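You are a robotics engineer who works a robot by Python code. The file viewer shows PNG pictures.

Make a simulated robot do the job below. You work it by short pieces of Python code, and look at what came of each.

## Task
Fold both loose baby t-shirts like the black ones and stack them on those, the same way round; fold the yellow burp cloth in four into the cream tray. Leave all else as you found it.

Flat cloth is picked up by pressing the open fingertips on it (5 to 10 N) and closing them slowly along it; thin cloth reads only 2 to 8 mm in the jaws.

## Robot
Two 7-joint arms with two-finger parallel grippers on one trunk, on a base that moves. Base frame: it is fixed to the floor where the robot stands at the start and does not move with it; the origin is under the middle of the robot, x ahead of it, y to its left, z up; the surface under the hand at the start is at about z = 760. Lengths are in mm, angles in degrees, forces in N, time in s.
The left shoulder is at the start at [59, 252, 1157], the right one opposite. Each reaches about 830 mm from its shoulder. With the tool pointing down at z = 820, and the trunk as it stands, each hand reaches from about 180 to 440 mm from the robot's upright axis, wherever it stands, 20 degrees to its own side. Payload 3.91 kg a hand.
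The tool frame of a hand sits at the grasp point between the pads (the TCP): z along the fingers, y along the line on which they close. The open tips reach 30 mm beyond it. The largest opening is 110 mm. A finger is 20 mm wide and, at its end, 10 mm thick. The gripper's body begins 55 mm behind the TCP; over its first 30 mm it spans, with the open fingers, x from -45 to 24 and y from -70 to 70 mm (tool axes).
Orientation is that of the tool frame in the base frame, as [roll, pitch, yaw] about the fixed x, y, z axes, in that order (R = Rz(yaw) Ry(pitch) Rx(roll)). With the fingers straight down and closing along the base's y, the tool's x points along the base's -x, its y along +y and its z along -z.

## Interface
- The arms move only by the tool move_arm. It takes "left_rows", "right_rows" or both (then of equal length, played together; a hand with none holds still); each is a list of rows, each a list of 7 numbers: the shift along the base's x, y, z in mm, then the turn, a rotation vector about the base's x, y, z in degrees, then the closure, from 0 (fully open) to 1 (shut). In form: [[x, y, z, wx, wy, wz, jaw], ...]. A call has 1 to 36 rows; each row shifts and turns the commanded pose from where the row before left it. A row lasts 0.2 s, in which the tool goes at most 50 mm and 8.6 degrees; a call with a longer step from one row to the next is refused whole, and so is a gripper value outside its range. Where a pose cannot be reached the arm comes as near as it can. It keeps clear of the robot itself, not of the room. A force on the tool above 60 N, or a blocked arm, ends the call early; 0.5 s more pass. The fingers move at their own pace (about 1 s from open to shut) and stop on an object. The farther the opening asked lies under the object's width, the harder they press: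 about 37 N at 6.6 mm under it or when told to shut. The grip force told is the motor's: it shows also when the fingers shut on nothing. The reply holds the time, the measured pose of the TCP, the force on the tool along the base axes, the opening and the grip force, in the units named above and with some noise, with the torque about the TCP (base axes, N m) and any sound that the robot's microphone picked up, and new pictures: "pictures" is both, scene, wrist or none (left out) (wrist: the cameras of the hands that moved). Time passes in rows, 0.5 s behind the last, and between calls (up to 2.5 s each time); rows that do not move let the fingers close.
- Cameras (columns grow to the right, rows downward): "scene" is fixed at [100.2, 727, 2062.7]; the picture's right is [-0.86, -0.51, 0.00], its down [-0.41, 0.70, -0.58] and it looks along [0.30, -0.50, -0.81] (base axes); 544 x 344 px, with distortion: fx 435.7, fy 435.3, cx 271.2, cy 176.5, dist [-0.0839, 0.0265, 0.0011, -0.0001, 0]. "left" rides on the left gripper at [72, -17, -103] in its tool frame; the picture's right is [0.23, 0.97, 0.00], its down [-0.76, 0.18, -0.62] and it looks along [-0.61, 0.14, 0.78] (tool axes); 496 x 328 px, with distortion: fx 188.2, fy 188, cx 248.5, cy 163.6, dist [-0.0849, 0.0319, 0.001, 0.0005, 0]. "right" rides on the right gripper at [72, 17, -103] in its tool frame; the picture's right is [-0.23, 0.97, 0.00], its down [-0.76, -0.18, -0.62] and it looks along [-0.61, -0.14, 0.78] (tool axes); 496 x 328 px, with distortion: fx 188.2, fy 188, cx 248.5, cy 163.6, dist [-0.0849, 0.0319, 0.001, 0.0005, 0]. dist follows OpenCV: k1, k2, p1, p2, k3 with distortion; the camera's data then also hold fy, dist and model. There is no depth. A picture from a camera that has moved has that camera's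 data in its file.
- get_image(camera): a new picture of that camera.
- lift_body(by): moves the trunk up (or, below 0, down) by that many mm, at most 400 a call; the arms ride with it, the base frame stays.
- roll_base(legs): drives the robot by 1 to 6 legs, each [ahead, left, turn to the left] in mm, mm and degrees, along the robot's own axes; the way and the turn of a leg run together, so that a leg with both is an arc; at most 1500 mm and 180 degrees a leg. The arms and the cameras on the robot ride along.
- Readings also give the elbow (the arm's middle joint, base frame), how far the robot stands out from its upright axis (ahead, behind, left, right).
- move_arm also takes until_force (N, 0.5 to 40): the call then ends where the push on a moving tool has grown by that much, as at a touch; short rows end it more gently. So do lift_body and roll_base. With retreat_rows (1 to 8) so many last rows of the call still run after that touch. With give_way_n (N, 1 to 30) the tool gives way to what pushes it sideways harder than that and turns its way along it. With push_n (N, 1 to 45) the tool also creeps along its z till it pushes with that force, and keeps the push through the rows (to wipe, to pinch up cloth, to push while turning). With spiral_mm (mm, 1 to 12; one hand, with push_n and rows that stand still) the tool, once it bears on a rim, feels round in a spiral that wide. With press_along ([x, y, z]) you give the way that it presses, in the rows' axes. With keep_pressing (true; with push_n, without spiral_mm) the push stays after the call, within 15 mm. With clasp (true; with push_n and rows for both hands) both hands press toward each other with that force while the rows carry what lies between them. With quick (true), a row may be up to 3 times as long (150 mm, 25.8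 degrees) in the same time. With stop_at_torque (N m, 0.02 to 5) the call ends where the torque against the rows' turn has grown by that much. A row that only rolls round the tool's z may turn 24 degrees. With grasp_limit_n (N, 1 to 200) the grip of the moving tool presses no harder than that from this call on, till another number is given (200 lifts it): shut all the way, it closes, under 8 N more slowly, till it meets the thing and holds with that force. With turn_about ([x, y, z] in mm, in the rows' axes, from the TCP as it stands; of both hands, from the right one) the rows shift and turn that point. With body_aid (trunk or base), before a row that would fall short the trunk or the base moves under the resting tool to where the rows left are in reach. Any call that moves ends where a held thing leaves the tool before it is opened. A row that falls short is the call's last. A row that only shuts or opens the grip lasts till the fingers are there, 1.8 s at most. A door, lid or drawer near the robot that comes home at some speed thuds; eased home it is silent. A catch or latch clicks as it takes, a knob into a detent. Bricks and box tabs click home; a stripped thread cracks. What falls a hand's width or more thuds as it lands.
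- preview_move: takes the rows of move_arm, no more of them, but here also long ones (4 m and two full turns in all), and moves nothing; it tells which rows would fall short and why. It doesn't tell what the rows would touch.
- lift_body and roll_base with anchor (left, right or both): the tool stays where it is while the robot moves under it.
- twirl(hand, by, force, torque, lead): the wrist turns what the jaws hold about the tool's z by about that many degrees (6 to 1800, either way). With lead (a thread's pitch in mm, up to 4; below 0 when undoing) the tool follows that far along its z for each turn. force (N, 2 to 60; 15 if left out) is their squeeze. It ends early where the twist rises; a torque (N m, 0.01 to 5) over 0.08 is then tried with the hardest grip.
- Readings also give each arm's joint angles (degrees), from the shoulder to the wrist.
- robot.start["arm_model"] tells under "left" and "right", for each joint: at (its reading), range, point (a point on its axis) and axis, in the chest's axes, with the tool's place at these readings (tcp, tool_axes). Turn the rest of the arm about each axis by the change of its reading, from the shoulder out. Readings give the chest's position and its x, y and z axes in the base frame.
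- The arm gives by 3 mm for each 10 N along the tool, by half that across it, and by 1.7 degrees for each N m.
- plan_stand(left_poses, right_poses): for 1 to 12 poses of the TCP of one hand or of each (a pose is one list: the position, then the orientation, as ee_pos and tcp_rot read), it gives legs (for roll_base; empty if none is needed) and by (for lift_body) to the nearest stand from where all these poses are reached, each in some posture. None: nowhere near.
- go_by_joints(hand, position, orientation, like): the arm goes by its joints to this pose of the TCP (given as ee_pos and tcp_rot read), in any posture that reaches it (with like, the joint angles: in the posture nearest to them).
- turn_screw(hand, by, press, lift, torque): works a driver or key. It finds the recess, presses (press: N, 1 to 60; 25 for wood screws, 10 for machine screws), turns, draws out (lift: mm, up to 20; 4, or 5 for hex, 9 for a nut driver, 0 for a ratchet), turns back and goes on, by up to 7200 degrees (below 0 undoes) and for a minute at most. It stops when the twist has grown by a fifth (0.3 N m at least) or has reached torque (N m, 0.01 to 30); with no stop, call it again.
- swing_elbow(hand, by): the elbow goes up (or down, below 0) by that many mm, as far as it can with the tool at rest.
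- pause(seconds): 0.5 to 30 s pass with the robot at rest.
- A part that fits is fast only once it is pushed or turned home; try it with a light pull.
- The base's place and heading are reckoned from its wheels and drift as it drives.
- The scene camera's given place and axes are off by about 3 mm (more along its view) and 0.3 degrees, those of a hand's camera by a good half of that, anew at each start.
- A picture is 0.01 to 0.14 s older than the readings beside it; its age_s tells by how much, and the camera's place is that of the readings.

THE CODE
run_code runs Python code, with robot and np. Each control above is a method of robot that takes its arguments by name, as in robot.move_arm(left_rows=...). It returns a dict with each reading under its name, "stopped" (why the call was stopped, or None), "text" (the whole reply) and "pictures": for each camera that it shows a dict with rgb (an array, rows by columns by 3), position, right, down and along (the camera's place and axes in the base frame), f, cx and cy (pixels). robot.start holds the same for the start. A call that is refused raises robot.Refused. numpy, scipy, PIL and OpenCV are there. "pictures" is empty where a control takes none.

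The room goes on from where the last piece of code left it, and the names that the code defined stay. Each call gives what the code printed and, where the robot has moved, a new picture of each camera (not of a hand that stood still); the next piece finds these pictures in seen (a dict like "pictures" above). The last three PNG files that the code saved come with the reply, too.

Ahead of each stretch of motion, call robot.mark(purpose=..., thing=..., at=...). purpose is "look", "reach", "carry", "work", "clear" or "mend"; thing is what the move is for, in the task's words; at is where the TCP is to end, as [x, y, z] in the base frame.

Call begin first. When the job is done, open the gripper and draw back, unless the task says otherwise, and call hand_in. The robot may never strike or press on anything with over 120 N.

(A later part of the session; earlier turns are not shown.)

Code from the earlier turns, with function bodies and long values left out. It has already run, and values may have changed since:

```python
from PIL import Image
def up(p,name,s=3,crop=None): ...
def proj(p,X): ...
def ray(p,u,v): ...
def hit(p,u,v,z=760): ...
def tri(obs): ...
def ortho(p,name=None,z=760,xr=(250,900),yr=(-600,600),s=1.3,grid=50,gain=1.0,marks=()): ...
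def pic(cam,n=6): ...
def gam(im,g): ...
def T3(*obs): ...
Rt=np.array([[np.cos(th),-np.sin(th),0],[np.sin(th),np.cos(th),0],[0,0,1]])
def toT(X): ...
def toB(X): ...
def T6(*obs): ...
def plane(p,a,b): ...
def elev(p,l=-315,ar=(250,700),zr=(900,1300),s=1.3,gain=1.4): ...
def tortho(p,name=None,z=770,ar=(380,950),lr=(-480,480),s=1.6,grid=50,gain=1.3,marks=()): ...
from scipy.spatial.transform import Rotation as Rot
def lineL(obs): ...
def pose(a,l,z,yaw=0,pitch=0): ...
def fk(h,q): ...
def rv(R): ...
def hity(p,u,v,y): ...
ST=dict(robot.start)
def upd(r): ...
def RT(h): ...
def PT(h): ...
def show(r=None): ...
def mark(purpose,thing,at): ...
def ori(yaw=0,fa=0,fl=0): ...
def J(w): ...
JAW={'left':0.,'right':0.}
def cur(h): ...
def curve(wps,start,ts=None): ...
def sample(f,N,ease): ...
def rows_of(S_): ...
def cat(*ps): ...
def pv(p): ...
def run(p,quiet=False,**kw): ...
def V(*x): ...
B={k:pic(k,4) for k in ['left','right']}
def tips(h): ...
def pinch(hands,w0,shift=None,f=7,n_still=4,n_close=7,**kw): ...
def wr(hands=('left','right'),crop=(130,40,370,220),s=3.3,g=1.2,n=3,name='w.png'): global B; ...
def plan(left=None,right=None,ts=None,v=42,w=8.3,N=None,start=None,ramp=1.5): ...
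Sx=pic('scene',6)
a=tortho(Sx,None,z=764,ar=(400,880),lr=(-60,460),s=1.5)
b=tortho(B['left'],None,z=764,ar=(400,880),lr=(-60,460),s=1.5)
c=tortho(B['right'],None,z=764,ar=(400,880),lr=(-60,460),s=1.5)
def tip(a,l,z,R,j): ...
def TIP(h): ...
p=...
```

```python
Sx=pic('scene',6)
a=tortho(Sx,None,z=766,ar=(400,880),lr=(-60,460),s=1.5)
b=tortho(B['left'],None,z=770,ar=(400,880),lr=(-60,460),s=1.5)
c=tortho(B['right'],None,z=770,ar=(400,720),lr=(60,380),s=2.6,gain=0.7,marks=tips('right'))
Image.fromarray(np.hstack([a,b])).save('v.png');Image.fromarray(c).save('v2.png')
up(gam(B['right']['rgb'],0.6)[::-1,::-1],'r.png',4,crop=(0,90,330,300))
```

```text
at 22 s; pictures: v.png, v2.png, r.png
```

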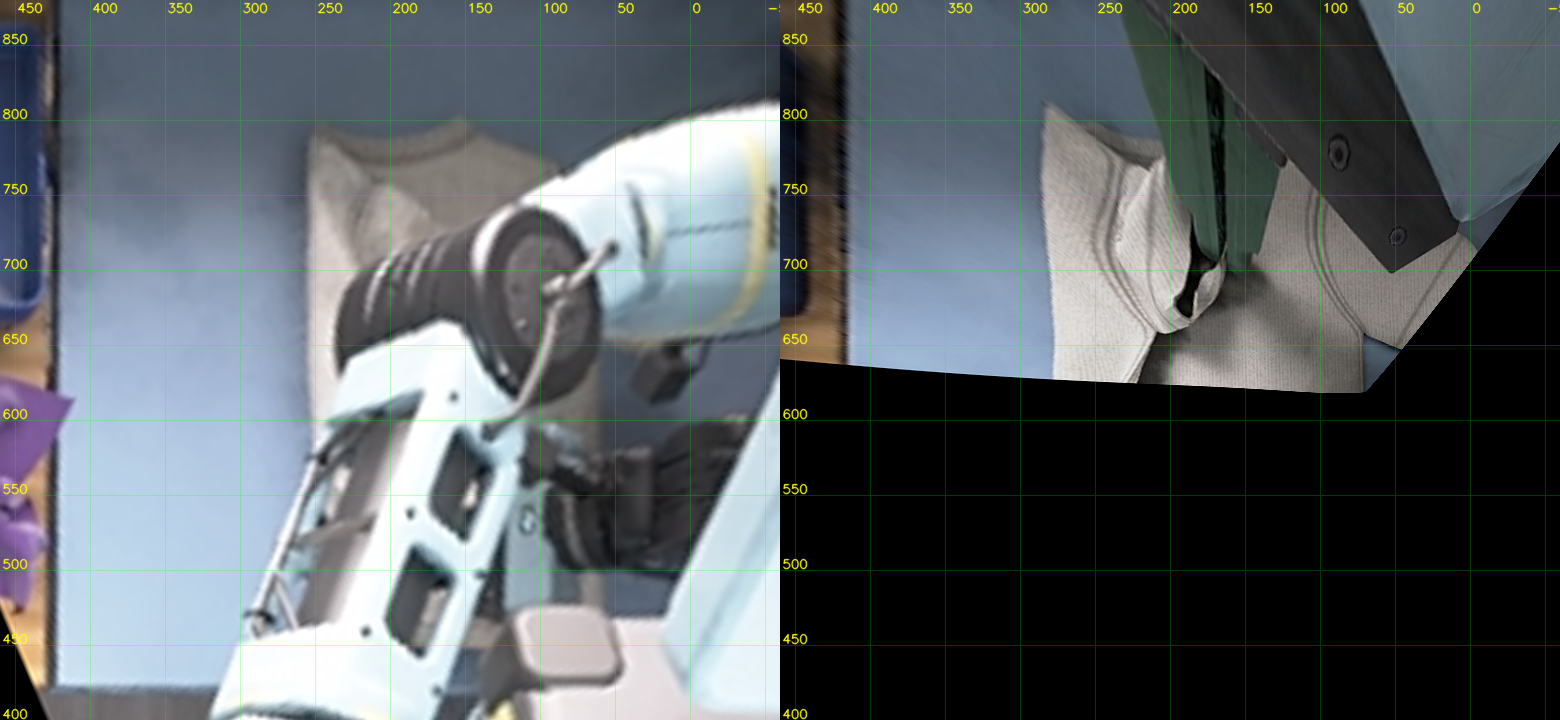

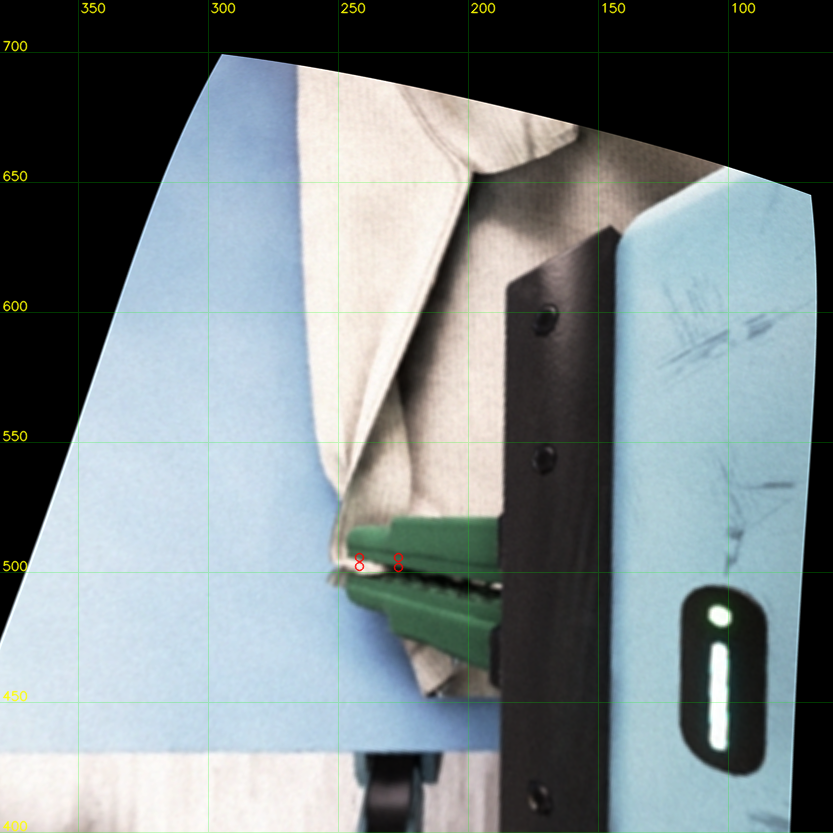

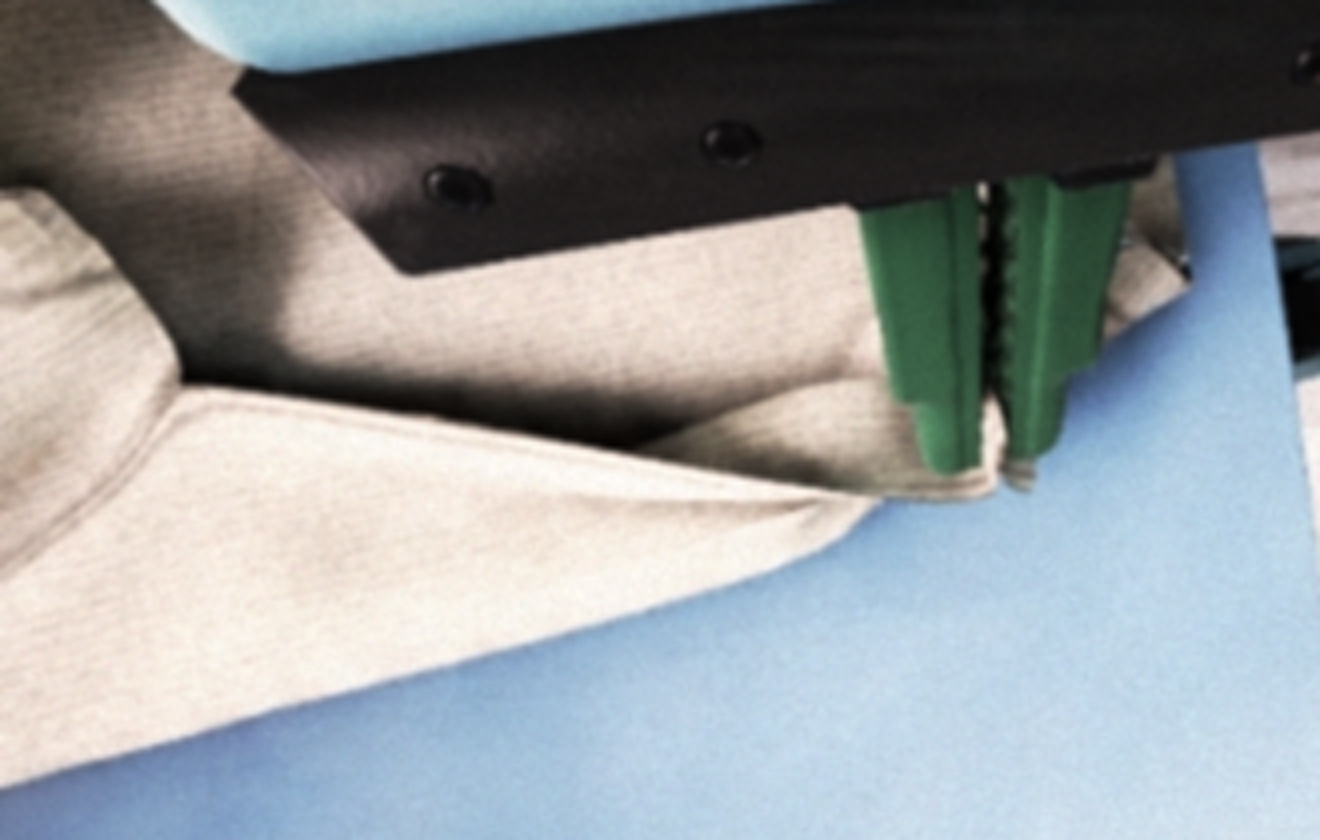

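```python
def fkT(h,q):
    C=np.array(ST['chest axes']).T;cp=np.array(ST['chest position'])
    p,R,pts=fk(h,q)
    return toT(cp+C@p),Rt.T@C@R,toT(pts@C.T+cp)
def simik(h,rows,q=None,verbose=True):
    q=np.array(ST[h+'_joint angles'] if q is None else q,float); p,R,_=fkT(h,q); out=[]
    for r in rows:
        p=p+toT(r[:3]); R=Rot.from_rotvec(toT(r[3:6]),degrees=True).as_matrix()@R
        for it in range(3):
            p0,R0,pts=fkT(h,q); e=np.r_[p-p0,rv(R@R0.T)*3]
            Jm=np.zeros((6,7))
            for i in range(7):
                d=q.copy();d[i]+=0.1;p1,R1,_=fkT(h,d);Jm[:,i]=np.r_[p1-p0,rv(R1@R0.T)*3]/0.1
            q=q+Jm.T@np.linalg.solve(Jm@Jm.T+0.01*np.eye(6),e)
        out.append(fkT(h,q)[2][3])
    out=np.array(out)
    if verbose: print(h,'elbow end',out[-1].round(),'min l',out[out[:,1].argmin()].round(),'q',q.round())
    return q,out
p=plan(right=[tip(500,228,799,ori(-90,0,66),1)],v=20)
pv(p); simik('right',p['right_rows']);
print(fkT('right',ST['right_joint angles'])[2].round())
```

```text
5 rows: every row is in reach
right elbow end [ 431. -268.  949.] min l [ 431. -268.  949.] q [  66.   39.  -87.  117. -109.   19.  -29.]
[[ 243.  -15. 1157.]
 [ 244.  -85. 1157.]
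 [ 305. -133. 1094.]
 [ 461. -218.  941.]
 [ 489. -120.  928.]
 [ 502.   87.  943.]
 [ 503.  124.  902.]]
at 22 s; pictures: scene
```

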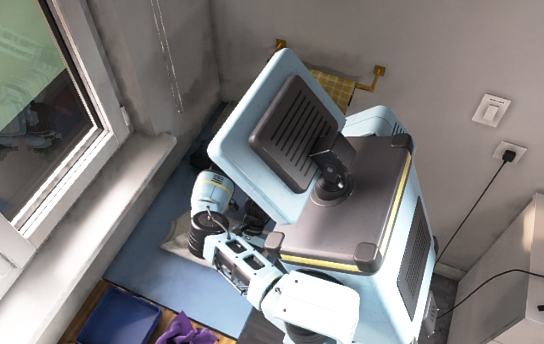

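```python
p=plan(right=[tip(499,226,800,ori(-90,0,61),1)],v=20)
mark('work','white baby t-shirt',V(499,200,815))
r=run(p); wr(crop=(90,0,410,240),s=2.5,g=0.8)
```

```text
left P [700.1 143.7 802. ] z [ 0.2   0.5  -0.84] y [0.2  0.82 0.54] F [-0.2  0.5  0. ] w 2.2 g 31.3 elb [ 546.  300. 1096.] q [ 106.  -17. -120.   55. -101.   89. -119.]
right P [499.3 199.8 814.7] z [-0.    0.87 -0.49] y [1. 0. 0.] F [0.6 0.5 0.2] w 3.7 g 36.8 elb [ 429. -264.  944.] q [  65.   38.  -83.  119. -118.   28.  -21.]
t 23.2 base [161.8, 191.9, 8.0] chest [ 223.  167. 1165.]
  > right joints allow a turn about the tool's z of: [230.0, -210.0]
at 23 s; pictures: scene, right, w.png
```

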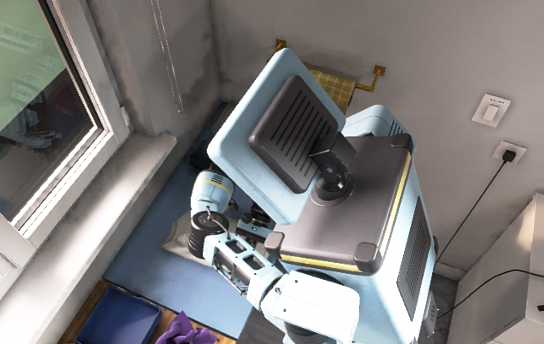

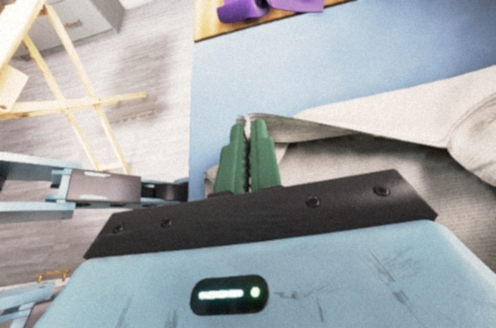

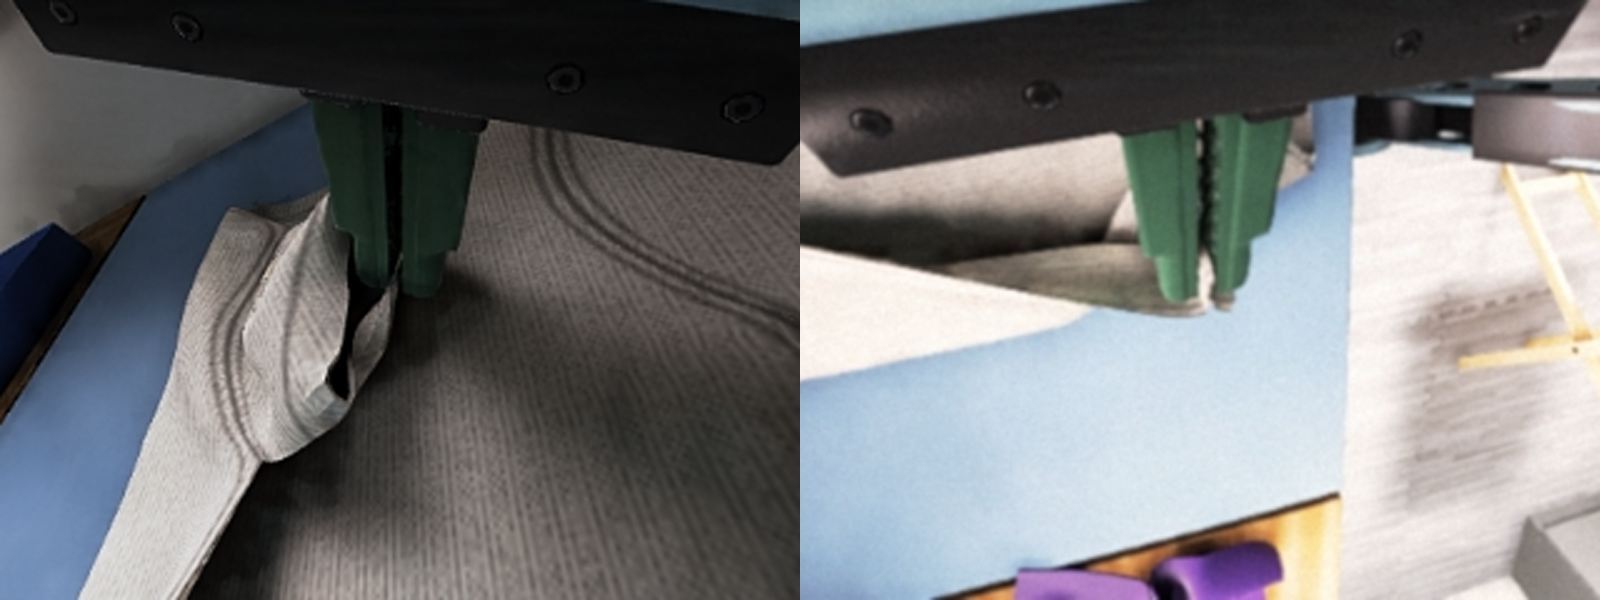

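```python
pa=plan(left=[tip(706,156,780,ori(-15,12,30),J(24))],right=[tip(499,222,799,ori(-90,0,61),J(36))],N=3)
e={'left':tip(706,156,780,ori(-15,12,30),J(24)),'right':tip(499,222,799,ori(-90,0,61),J(36))}
pb=plan(left=[tip(700,135,820,ori(-15,12,25),J(30)),tip(630,190,900,ori(-5,5,8),J(44)),(V(540,230,980),ori(0,0,0),J(48))],
        right=[tip(499,190,835,ori(-90,0,48),J(44)),tip(530,90,880,ori(-65,0,22),J(44)),(V(600,10,950),ori(-35,0,0),J(44))],start=e)
p=cat(pa,pb)
simik('right',p['right_rows'])
if 'every' in pv(p):
    mark('clear','white baby t-shirt',V(540,230,980))
    r=run(p)
def maps(z=766,ar=(400,880),lr=(-60,460),s=1.5,cams=('left','right'),gain=1.0,n=4,marks=(),name='v.png'):
    global B
    B={k:pic(k,n) for k in cams}
    Image.fromarray(np.hstack([tortho(B[k],None,z=z,ar=ar,lr=lr,s=s,gain=gain,marks=list(marks)+(tips(k) if k!='scene' else [])) for k in cams])).save(name)
maps()
```

```text
right elbow end [ 510. -285. 1126.] min l [ 487. -298. 1071.] q [108.  42. -85. 121. -94.  93. -66.]
15 rows: every row is in reach
STOPPED stopped in row 12 (right hand): the arm was blocked (forearm on something outside); the commanded pose is now the measured one
left P [623.5 187.4 932.5] z [ 0.08  0.14 -0.99] y [0.08 0.99 0.15] F [ 0.4  0.  -0.1] w 45.1 g 0.1 elb [ 569.  467. 1139.] q [112.  13. -93. 102. -98.  95. -96.]
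right P [530.5  75.5 909. ] z [-0.01  0.37 -0.93] y [0.9  0.41 0.16] F [0.1 0.2 0. ] w 42.2 g 0.1 elb [ 481. -297. 1056.] q [  90.   45.  -78.  133. -105.   76.  -31.]
t 27.1 base [161.8, 191.8, 8.0] chest [ 223.  167. 1165.]
  > left joints allow a turn about the tool's z of: [70.0, -270.0]
  > right joints allow a turn about the tool's z of: [220.0, -140.0]
  > the right forearm leant on something, up to 26 N
  > stops so far: 1
  > stopped in row 12 (right hand): the arm was blocked (forearm on something outside); the commanded pose is now the measured one
at 28 s; pictures: scene, right, left, v.png
```

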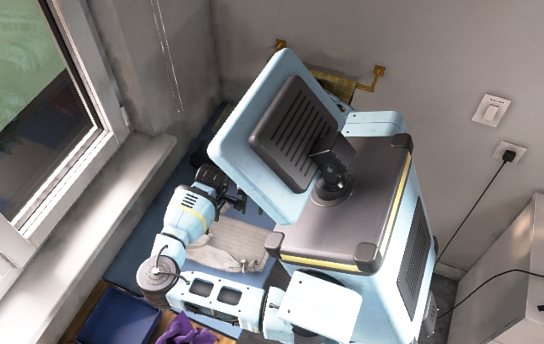

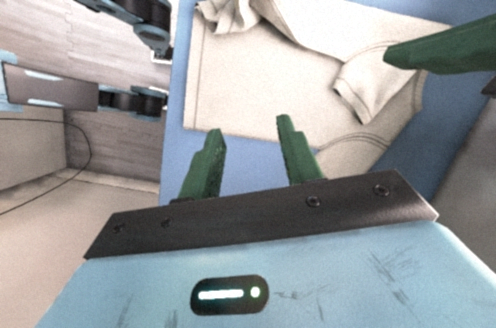

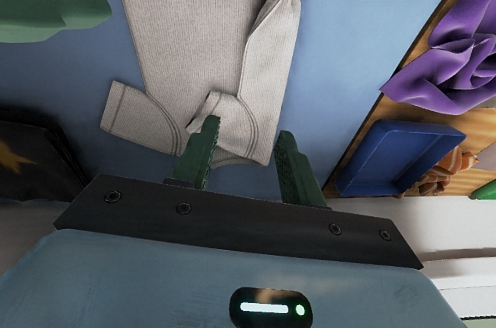

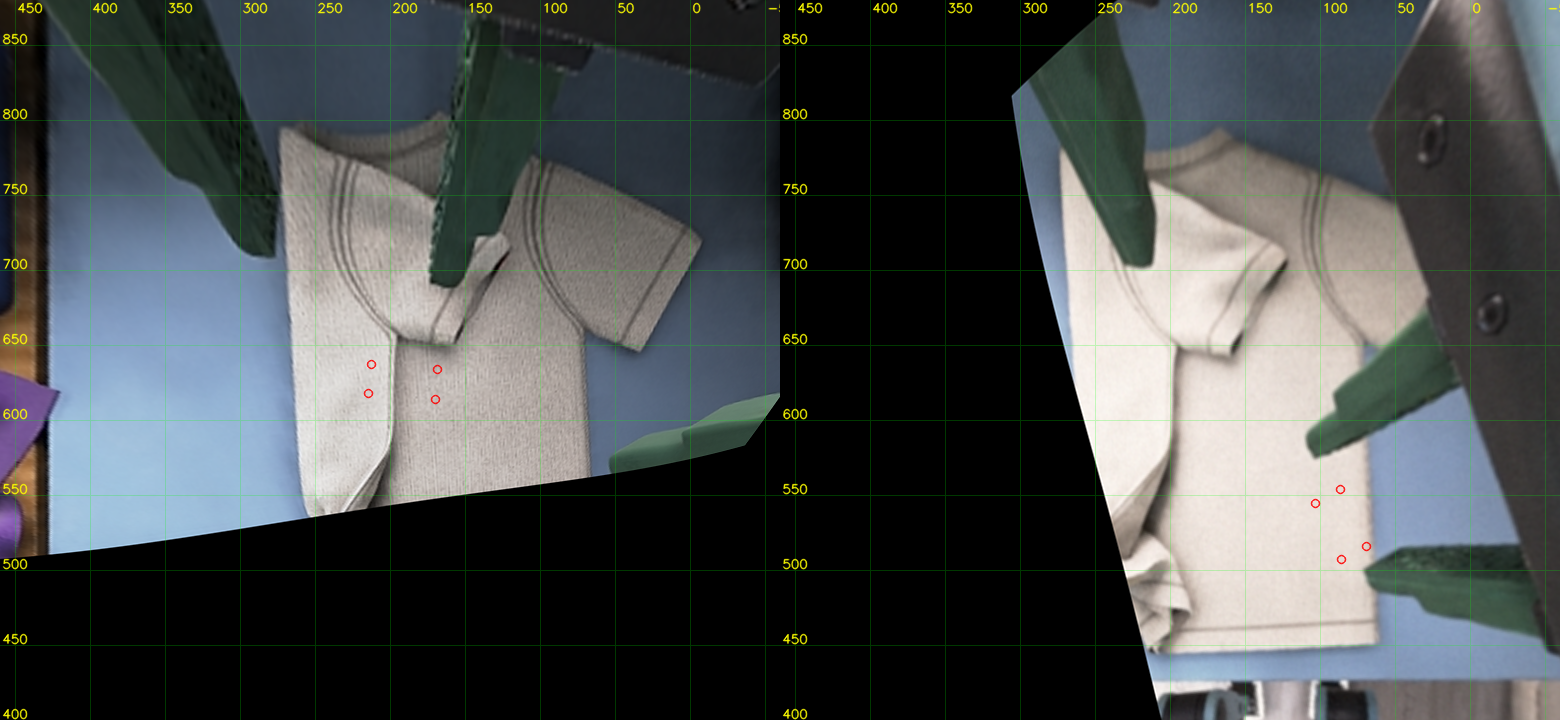

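```python
Sx=pic('scene',8)
up(gam(Sx['rgb'],1.3),'s.png',8,crop=(260,30,400,140))
up(gam(Sx['rgb'],0.8),'s2.png',9,crop=(170,200,290,290))
up(gam(B['right']['rgb'],0.6),'r.png',6,crop=(170,0,400,150))
print(fkT('right',ST['right_joint angles'])[2].round())
for l in (-425,-437):
    for uv in [(279,45),(379,70)]:
        o,d=ray(Sx,*uv);o=toT(o);d=toT(d);print(l,(o+d*(l-o[1])/d[1]).round())
```

```text
[[ 243.  -15. 1157.]
 [ 244.  -85. 1157.]
 [ 309. -155. 1127.]
 [ 481. -298. 1056.]
 [ 517. -201. 1059.]
 [ 532.    5. 1085.]
 [ 532.   26. 1034.]]
-425 [ 644. -425. 1136.]
-425 [ 299. -425. 1143.]
-437 [ 649. -437. 1126.]
-437 [ 300. -437. 1133.]
at 28 s; pictures: s.png, s2.png, r.png
```

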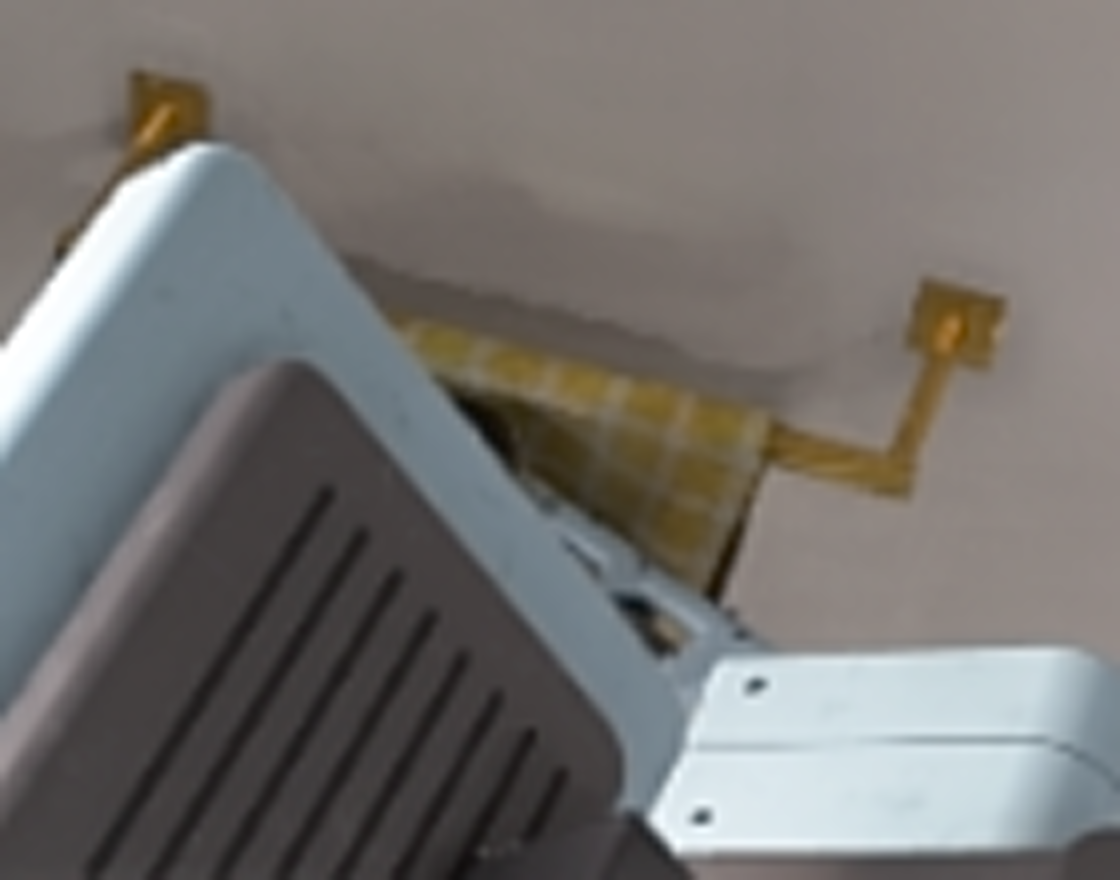

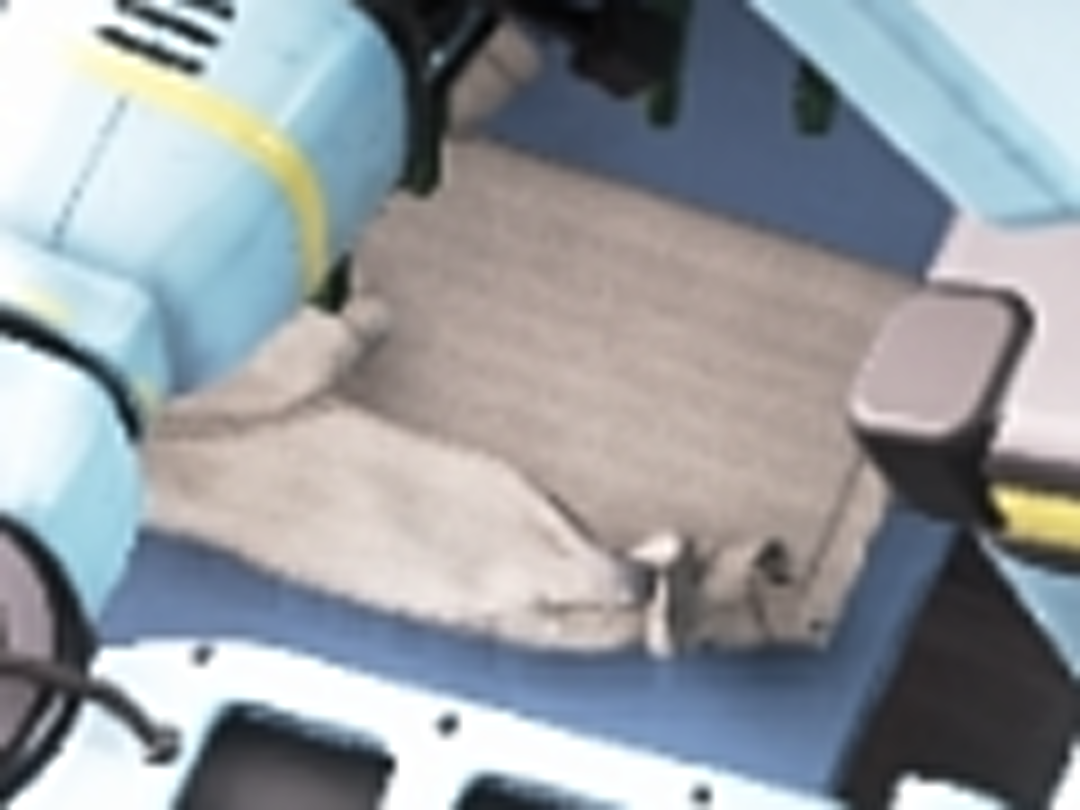

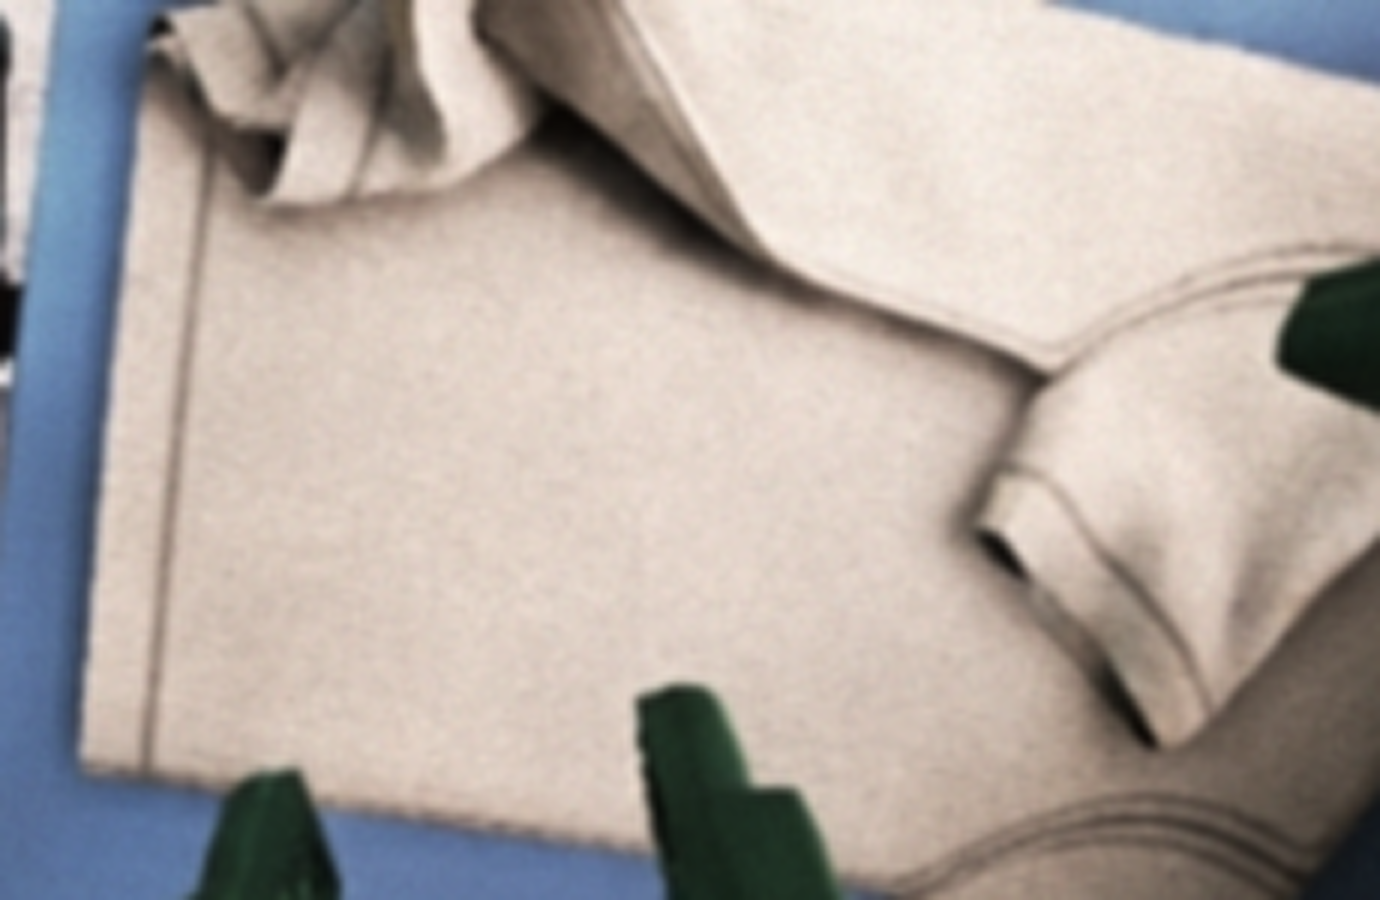

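```python
def segd(P,a,b):
    a=V(*a);b=V(*b);t=np.clip(((P-a)@(b-a))/((b-a)@(b-a)),0,1);return np.linalg.norm(P-(a+t[:,None]*(b-a)),axis=1)
def boxd(P,lo,hi): return np.linalg.norm(np.maximum(0,np.maximum(V(*lo)-P,P-V(*hi))),axis=1)
OBS={'rail':lambda P:np.minimum.reduce([segd(P,(300,-330,1137),(648,-330,1137)),segd(P,(300,-330,1137),(300,-430,1137)),segd(P,(648,-330,1137),(648,-430,1137))])-8,
 'cloth':lambda P:boxd(P,(345,-350,1000),(605,-305,1145)),
 'rwall':lambda P:P[:,1]+420,'fwall':lambda P:903-P[:,0],
 'sill':lambda P:boxd(P,(845,-25,955),(1000,1500,992)),
 'table':lambda P:boxd(P,(423,-425,720),(905,1500,762))}
def spheres(h,q):
    p,R,pts=fkT(h,q); S_=[]
    for t in np.linspace(0.2,0.8,4): S_.append((pts[1]+t*(pts[3]-pts[1]),62,'upper'))
    S_.append((pts[3],85,'elbow'))
    for t in np.linspace(0.25,0.75,4): S_.append((pts[3]+t*(pts[5]-pts[3]),65,'fore'))
    S_.append((pts[5],58,'wrist')); S_.append((p+R@V(0,0,-125),48,'wrist2'))
    for y in(-45,0,45): S_.append((p+R@V(-12,y,-78),34,'body'))
    S_.append((p+R@V(76,17 if h=='right' else -17,-108),24,'cam'))
    return S_
def qsim(h,rows,q=None):
    q=np.array(ST[h+'_joint angles'] if q is None else q,float); p,R,_=fkT(h,q); out=[]
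    for r in rows:
        p=p+toT(r[:3]); R=Rot.from_rotvec(toT(r[3:6]),degrees=True).as_matrix()@R
        for it in range(3):
            p0,R0,pts=fkT(h,q); e=np.r_[p-p0,rv(R@R0.T)*3]
            if it and np.linalg.norm(e)<0.3: break
            Jm=np.zeros((6,7))
            for i in range(7):
                d=q.copy();d[i]+=0.1;p1,R1,_=fkT(h,d);Jm[:,i]=np.r_[p1-p0,rv(R1@R0.T)*3]/0.1
            q=q+Jm.T@np.linalg.solve(Jm@Jm.T+0.05*np.eye(6),e)
        out.append(q.copy())
    return out
def clear(p,skip=(),q0=None,thr=40):
    worst=1e9
    for k,rows in p.items():
        h=k[:-5]; best={}; Q=qsim(h,rows,(q0 or {}).get(h))
        for i,q in enumerate(Q):
            S_=spheres(h,q);P=np.array([s[0] for s in S_]);r=np.array([s[1] for s in S_])
            for n,f in OBS.items():
                if n in skip: continue
                d=f(P)-r;j=d.argmin()
                if n not in best or d[j]<best[n][0]: best[n]=(round(d[j]),S_[j][2],i+1)
        print(' ',h,{n:b for n,b in best.items() if b[0]<thr},'elbow',fkT(h,Q[-1])[2][3].round(),'q',Q[-1].round())
        worst=min(worst,min(b[0] for b in best.values()))
    return worst
def go(p,purpose,thing,skip=(),margin=8,quiet=False,**kw):
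    t=pv(p); w=clear(p,skip)
    if 'every row' not in t or w<margin: print('NOT RUN'); return None
    k=next(iter(p)); at=PT(k[:-5])+toT(np.sum([r[:3] for r in p[k]],0))
    mark(purpose,thing,at); return run(p,quiet=quiet,**kw)
mark('mend','white baby t-shirt',PT('left')+V(0,80,0))
r=upd(robot.roll_base(legs=[[0,80,0]])); show(r)
JAW['left']=J(45);JAW['right']=J(43)
maps(ar=(400,880),lr=(-60,460))
```

```text
left P [622.4 265.8 932.6] z [ 0.08  0.14 -0.99] y [0.08 0.99 0.15] F [0.4 0.5 0.1] w 45.1 g 0.0 elb [ 569.  545. 1139.] q [112.  13. -93. 102. -98.  95. -96.]
right P [529.5 154.4 909.4] z [-0.01  0.37 -0.93] y [0.9  0.41 0.16] F [-0.  -0.1 -0.2] w 42.2 g 0.2 elb [ 479. -219. 1056.] q [  90.   45.  -78.  133. -105.   76.  -31.]
t 29.8 base [147.6, 262.3, 8.2] chest [ 222.  246. 1165.]
  > stops so far: 1
at 31 s; pictures: scene, right, left, v.png
```

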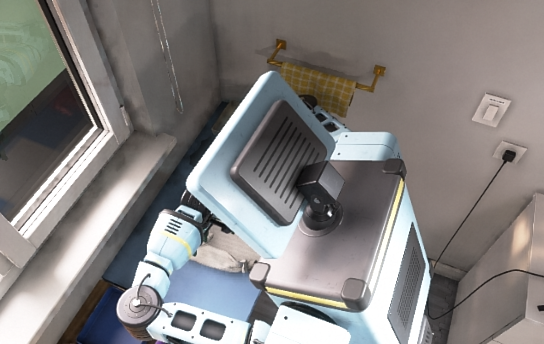

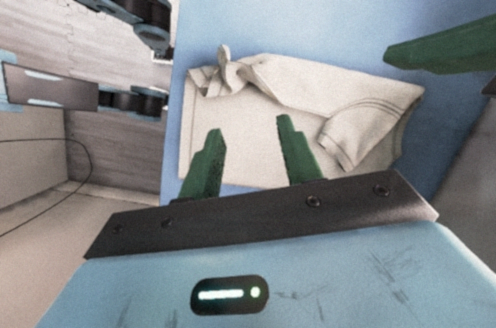

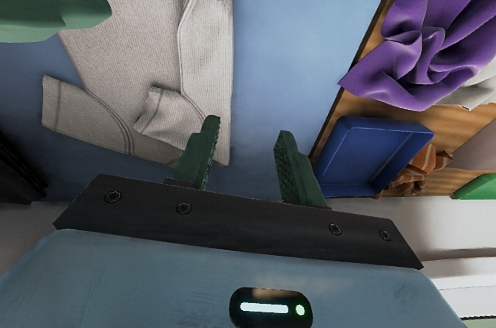

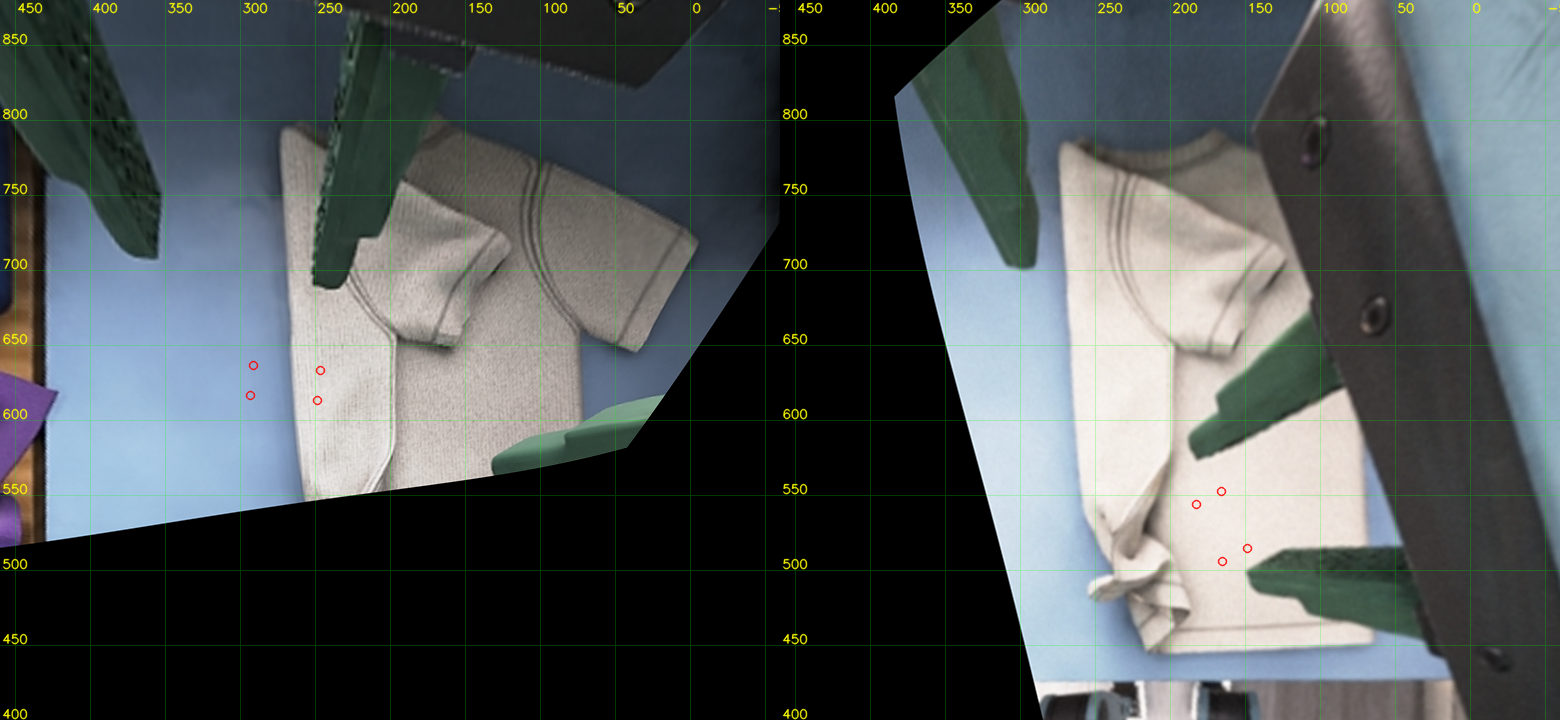

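```python
C1={k:pic(k,12) for k in ('right','scene')}
up(gam(C1['right']['rgb'],0.55),'r.png',12,crop=(175,30,285,120))
up(gam(C1['scene']['rgb'],0.8),'s.png',16,crop=(205,235,275,285))
print(toT(C1['right']['position']))
```

```text
[ 512.63394366  183.21028849 1032.1       ]
at 31 s; pictures: r.png, s.png
```

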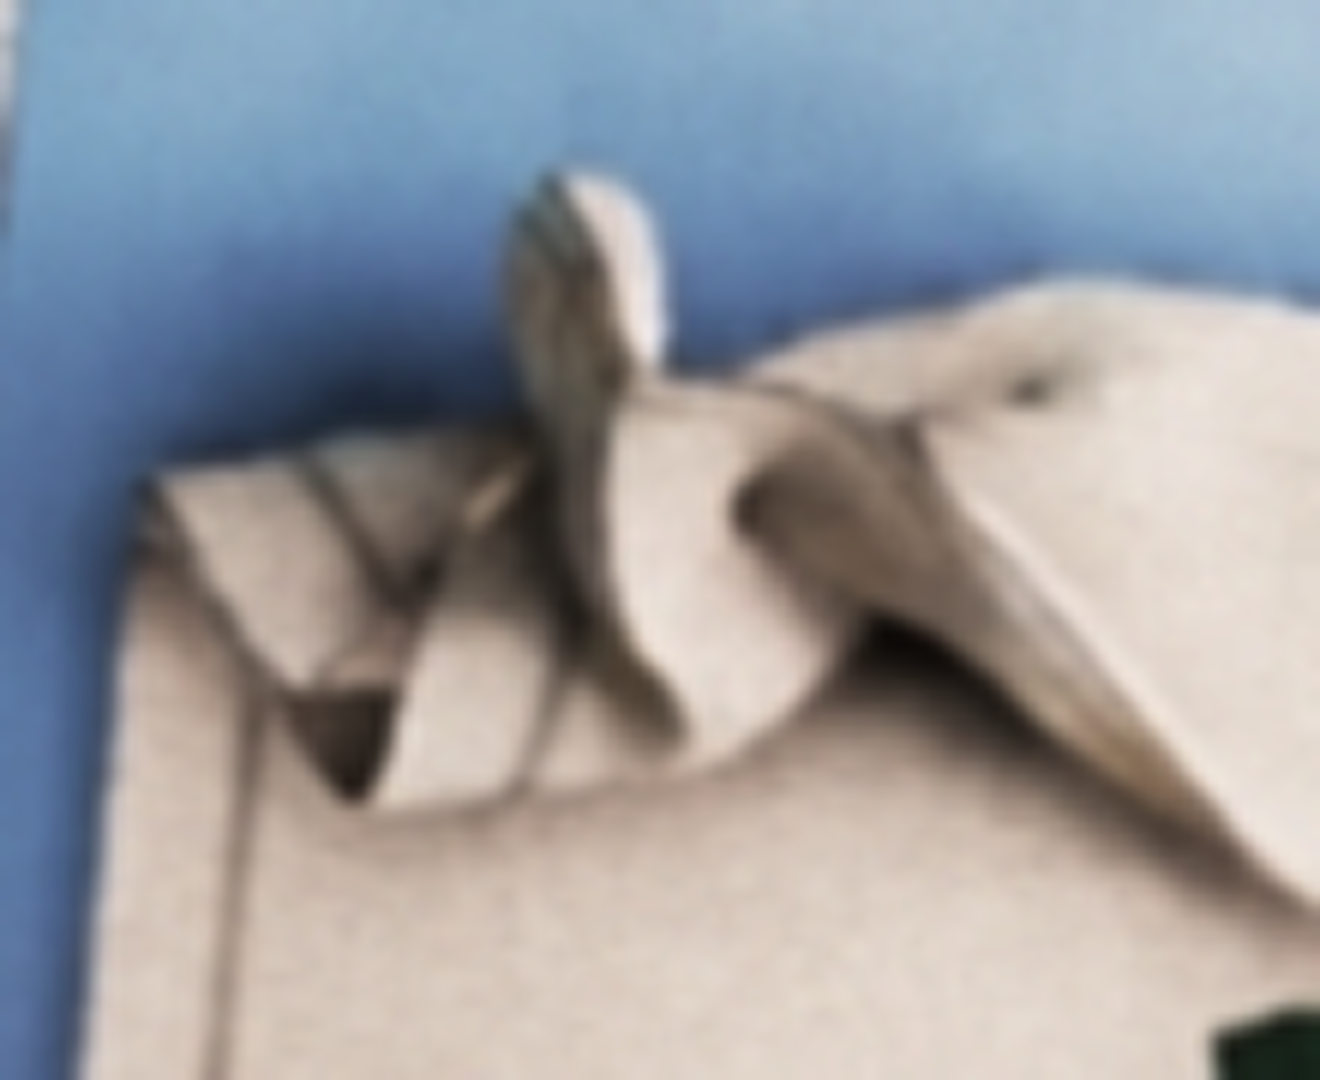

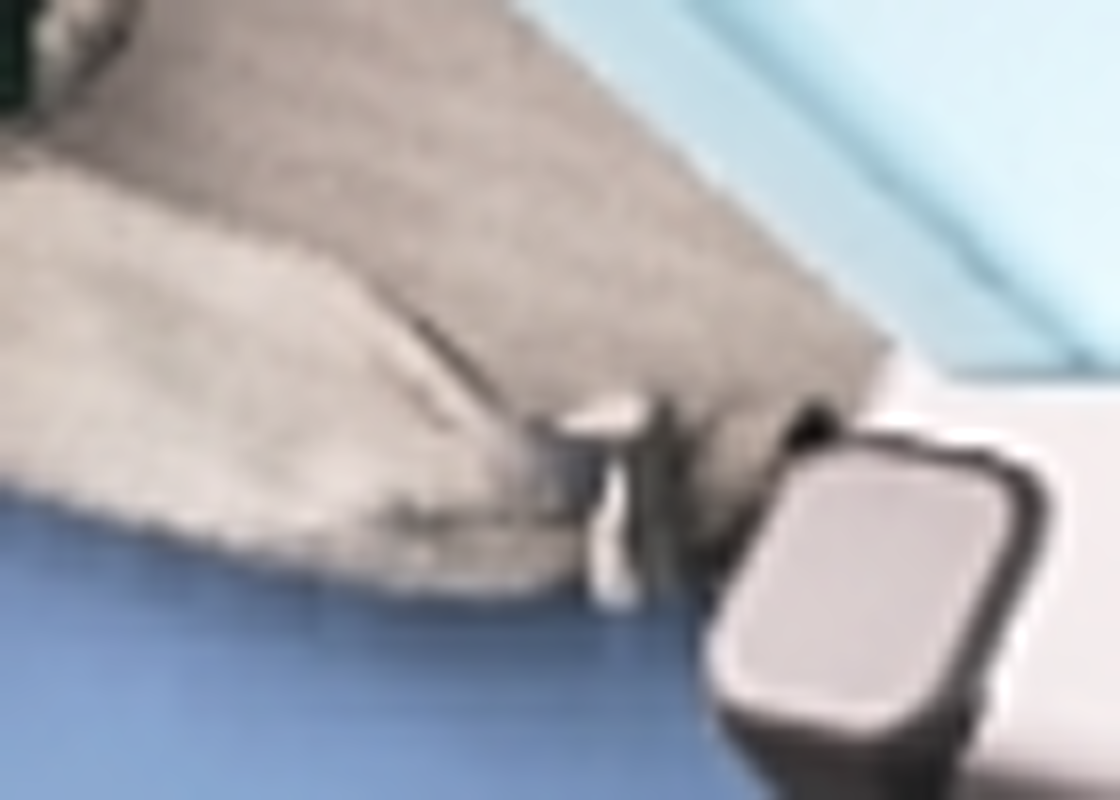

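```python
def sc(p,du=None):
    q=dict(p); q['position']=np.asarray(p['position'])+toB(SOFF); return q
SOFF=V(2,5,0)
X,e=tri([(C1['right'],175+580/12-.5,30+180/12-.5),(sc(C1['scene']),205+620/16-.5,235+600/16-.5)]);print(toT(X),e)
p=plan(left=[(V(575,275,915),ori(0,0,0),J(36)),(V(495,250,865),ori(0,0,0),J(36))],
       right=[(V(590,65,895),ori(-45,0,8),J(44)),(V(698,15,850),ori(-29,0,0),J(44))])
r=go(p,'mend','white baby t-shirt')
if r:
    C2={k:pic(k,8) for k in ('left','right')}
    up(gam(C2['left']['rgb'],0.7)[::-1,::-1],'l.png',7,crop=(160,170,350,310))
    maps(ar=(400,800),lr=(-60,340),s=2)
```

```text
[488.67442594 244.57194774 802.77116736] [0.2, 0.2]
8 rows: every row is in reach
  left {} elbow [ 558.  551. 1076.] q [ 101.   14.  -97.  120. -107.   88.  -73.]
  right {'rail': (7, 'elbow', 4), 'cloth': (-24, 'elbow', 4)} elbow [ 493. -213. 1081.] q [  97.   44.  -86.   97. -104.   84.  -97.]
NOT RUN
at 31 s; pictures: scene
```

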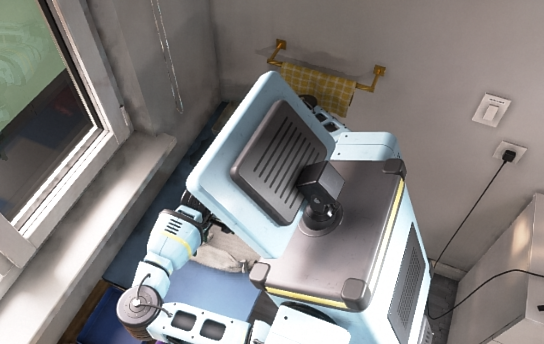

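```python
def spheres(h,q):
    p,R,pts=fkT(h,q); S_=[]
    ax=np.cross(pts[3]-pts[1],pts[5]-pts[3]);ax/=np.linalg.norm(ax)
    for t in np.linspace(0.2,0.8,4): S_.append((pts[1]+t*(pts[3]-pts[1]),58,'upper'))
    for s in(-1,1): S_.append((pts[3]+s*30*ax,60,'elbow'))
    for t in np.linspace(0.25,0.75,4): S_.append((pts[3]+t*(pts[5]-pts[3]),65,'fore'))
    S_.append((pts[5],58,'wrist')); S_.append((p+R@V(0,0,-125),48,'wrist2'))
    for y in(-45,0,45): S_.append((p+R@V(-12,y,-78),34,'body'))
    S_.append((p+R@V(76,17 if h=='right' else -17,-108),24,'cam'))
    return S_
S_=spheres('right',ST['right_joint angles']);P=np.array([s[0] for s in S_])-V(0,78.5,0)
print('at the touch',(OBS['rail'](P)-[s[1] for s in S_]).round()[:8])
p=plan(left=[(V(560,290,925),ori(0,0,0),J(36)),(V(510,265,895),ori(0,0,0),J(36)),(V(495,250,865),ori(0,0,0),J(36))],
       right=[(V(610,130,895),ori(-50,0,8),J(44)),(V(680,80,875),ori(-38,0,0),J(44)),(V(700,22,850),ori(-29,0,0),J(44))])
r=go(p,'mend','white baby t-shirt')
if r:
    C2={k:pic(k,8) for k in ('left','right')}
    up(gam(C2['left']['rgb'],0.7)[::-1,::-1],'l.png',7,crop=(160,170,350,310))
    maps(ar=(400,800),lr=(-60,340),s=2)
```

```text
at the touch [138.  96.  59.  31.  47.  -9.  58. 100.]
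8 rows: every row is in reach
  left {} elbow [ 559.  551. 1077.] q [ 102.   14.  -97.  120. -107.   88.  -73.]
  right {'cloth': (27, 'elbow', 1)} elbow [ 498. -208. 1084.] q [  98.   43.  -87.   96. -103.   83.  -97.]
left P [495.2 249.7 865.2] z [-0. -0. -1.] y [-0.  1. -0.] F [ 0.3 -0.  -0.2] w 37.4 g 0.0 elb [ 558.  551. 1074.] q [ 101.   14.  -97.  120. -107.   88.  -73.]
right P [700.3  21.1 849.3] z [ 0. -0. -1.] y [ 0.48  0.88 -0.  ] F [ 0.2 -0.1 -0.2] w 42.2 g 0.1 elb [ 497. -208. 1079.] q [  97.   43.  -86.   96. -104.   84.  -97.]
t 33.0 base [147.6, 262.5, 8.2] chest [ 222.  246. 1165.]
  > left joints allow a turn about the tool's z of: [100.0, -250.0]
  > right joints allow a turn about the tool's z of: [280.0, -70.0]
  > stops so far: 1
at 33 s; pictures: scene, right, left, l.png, v.png
```

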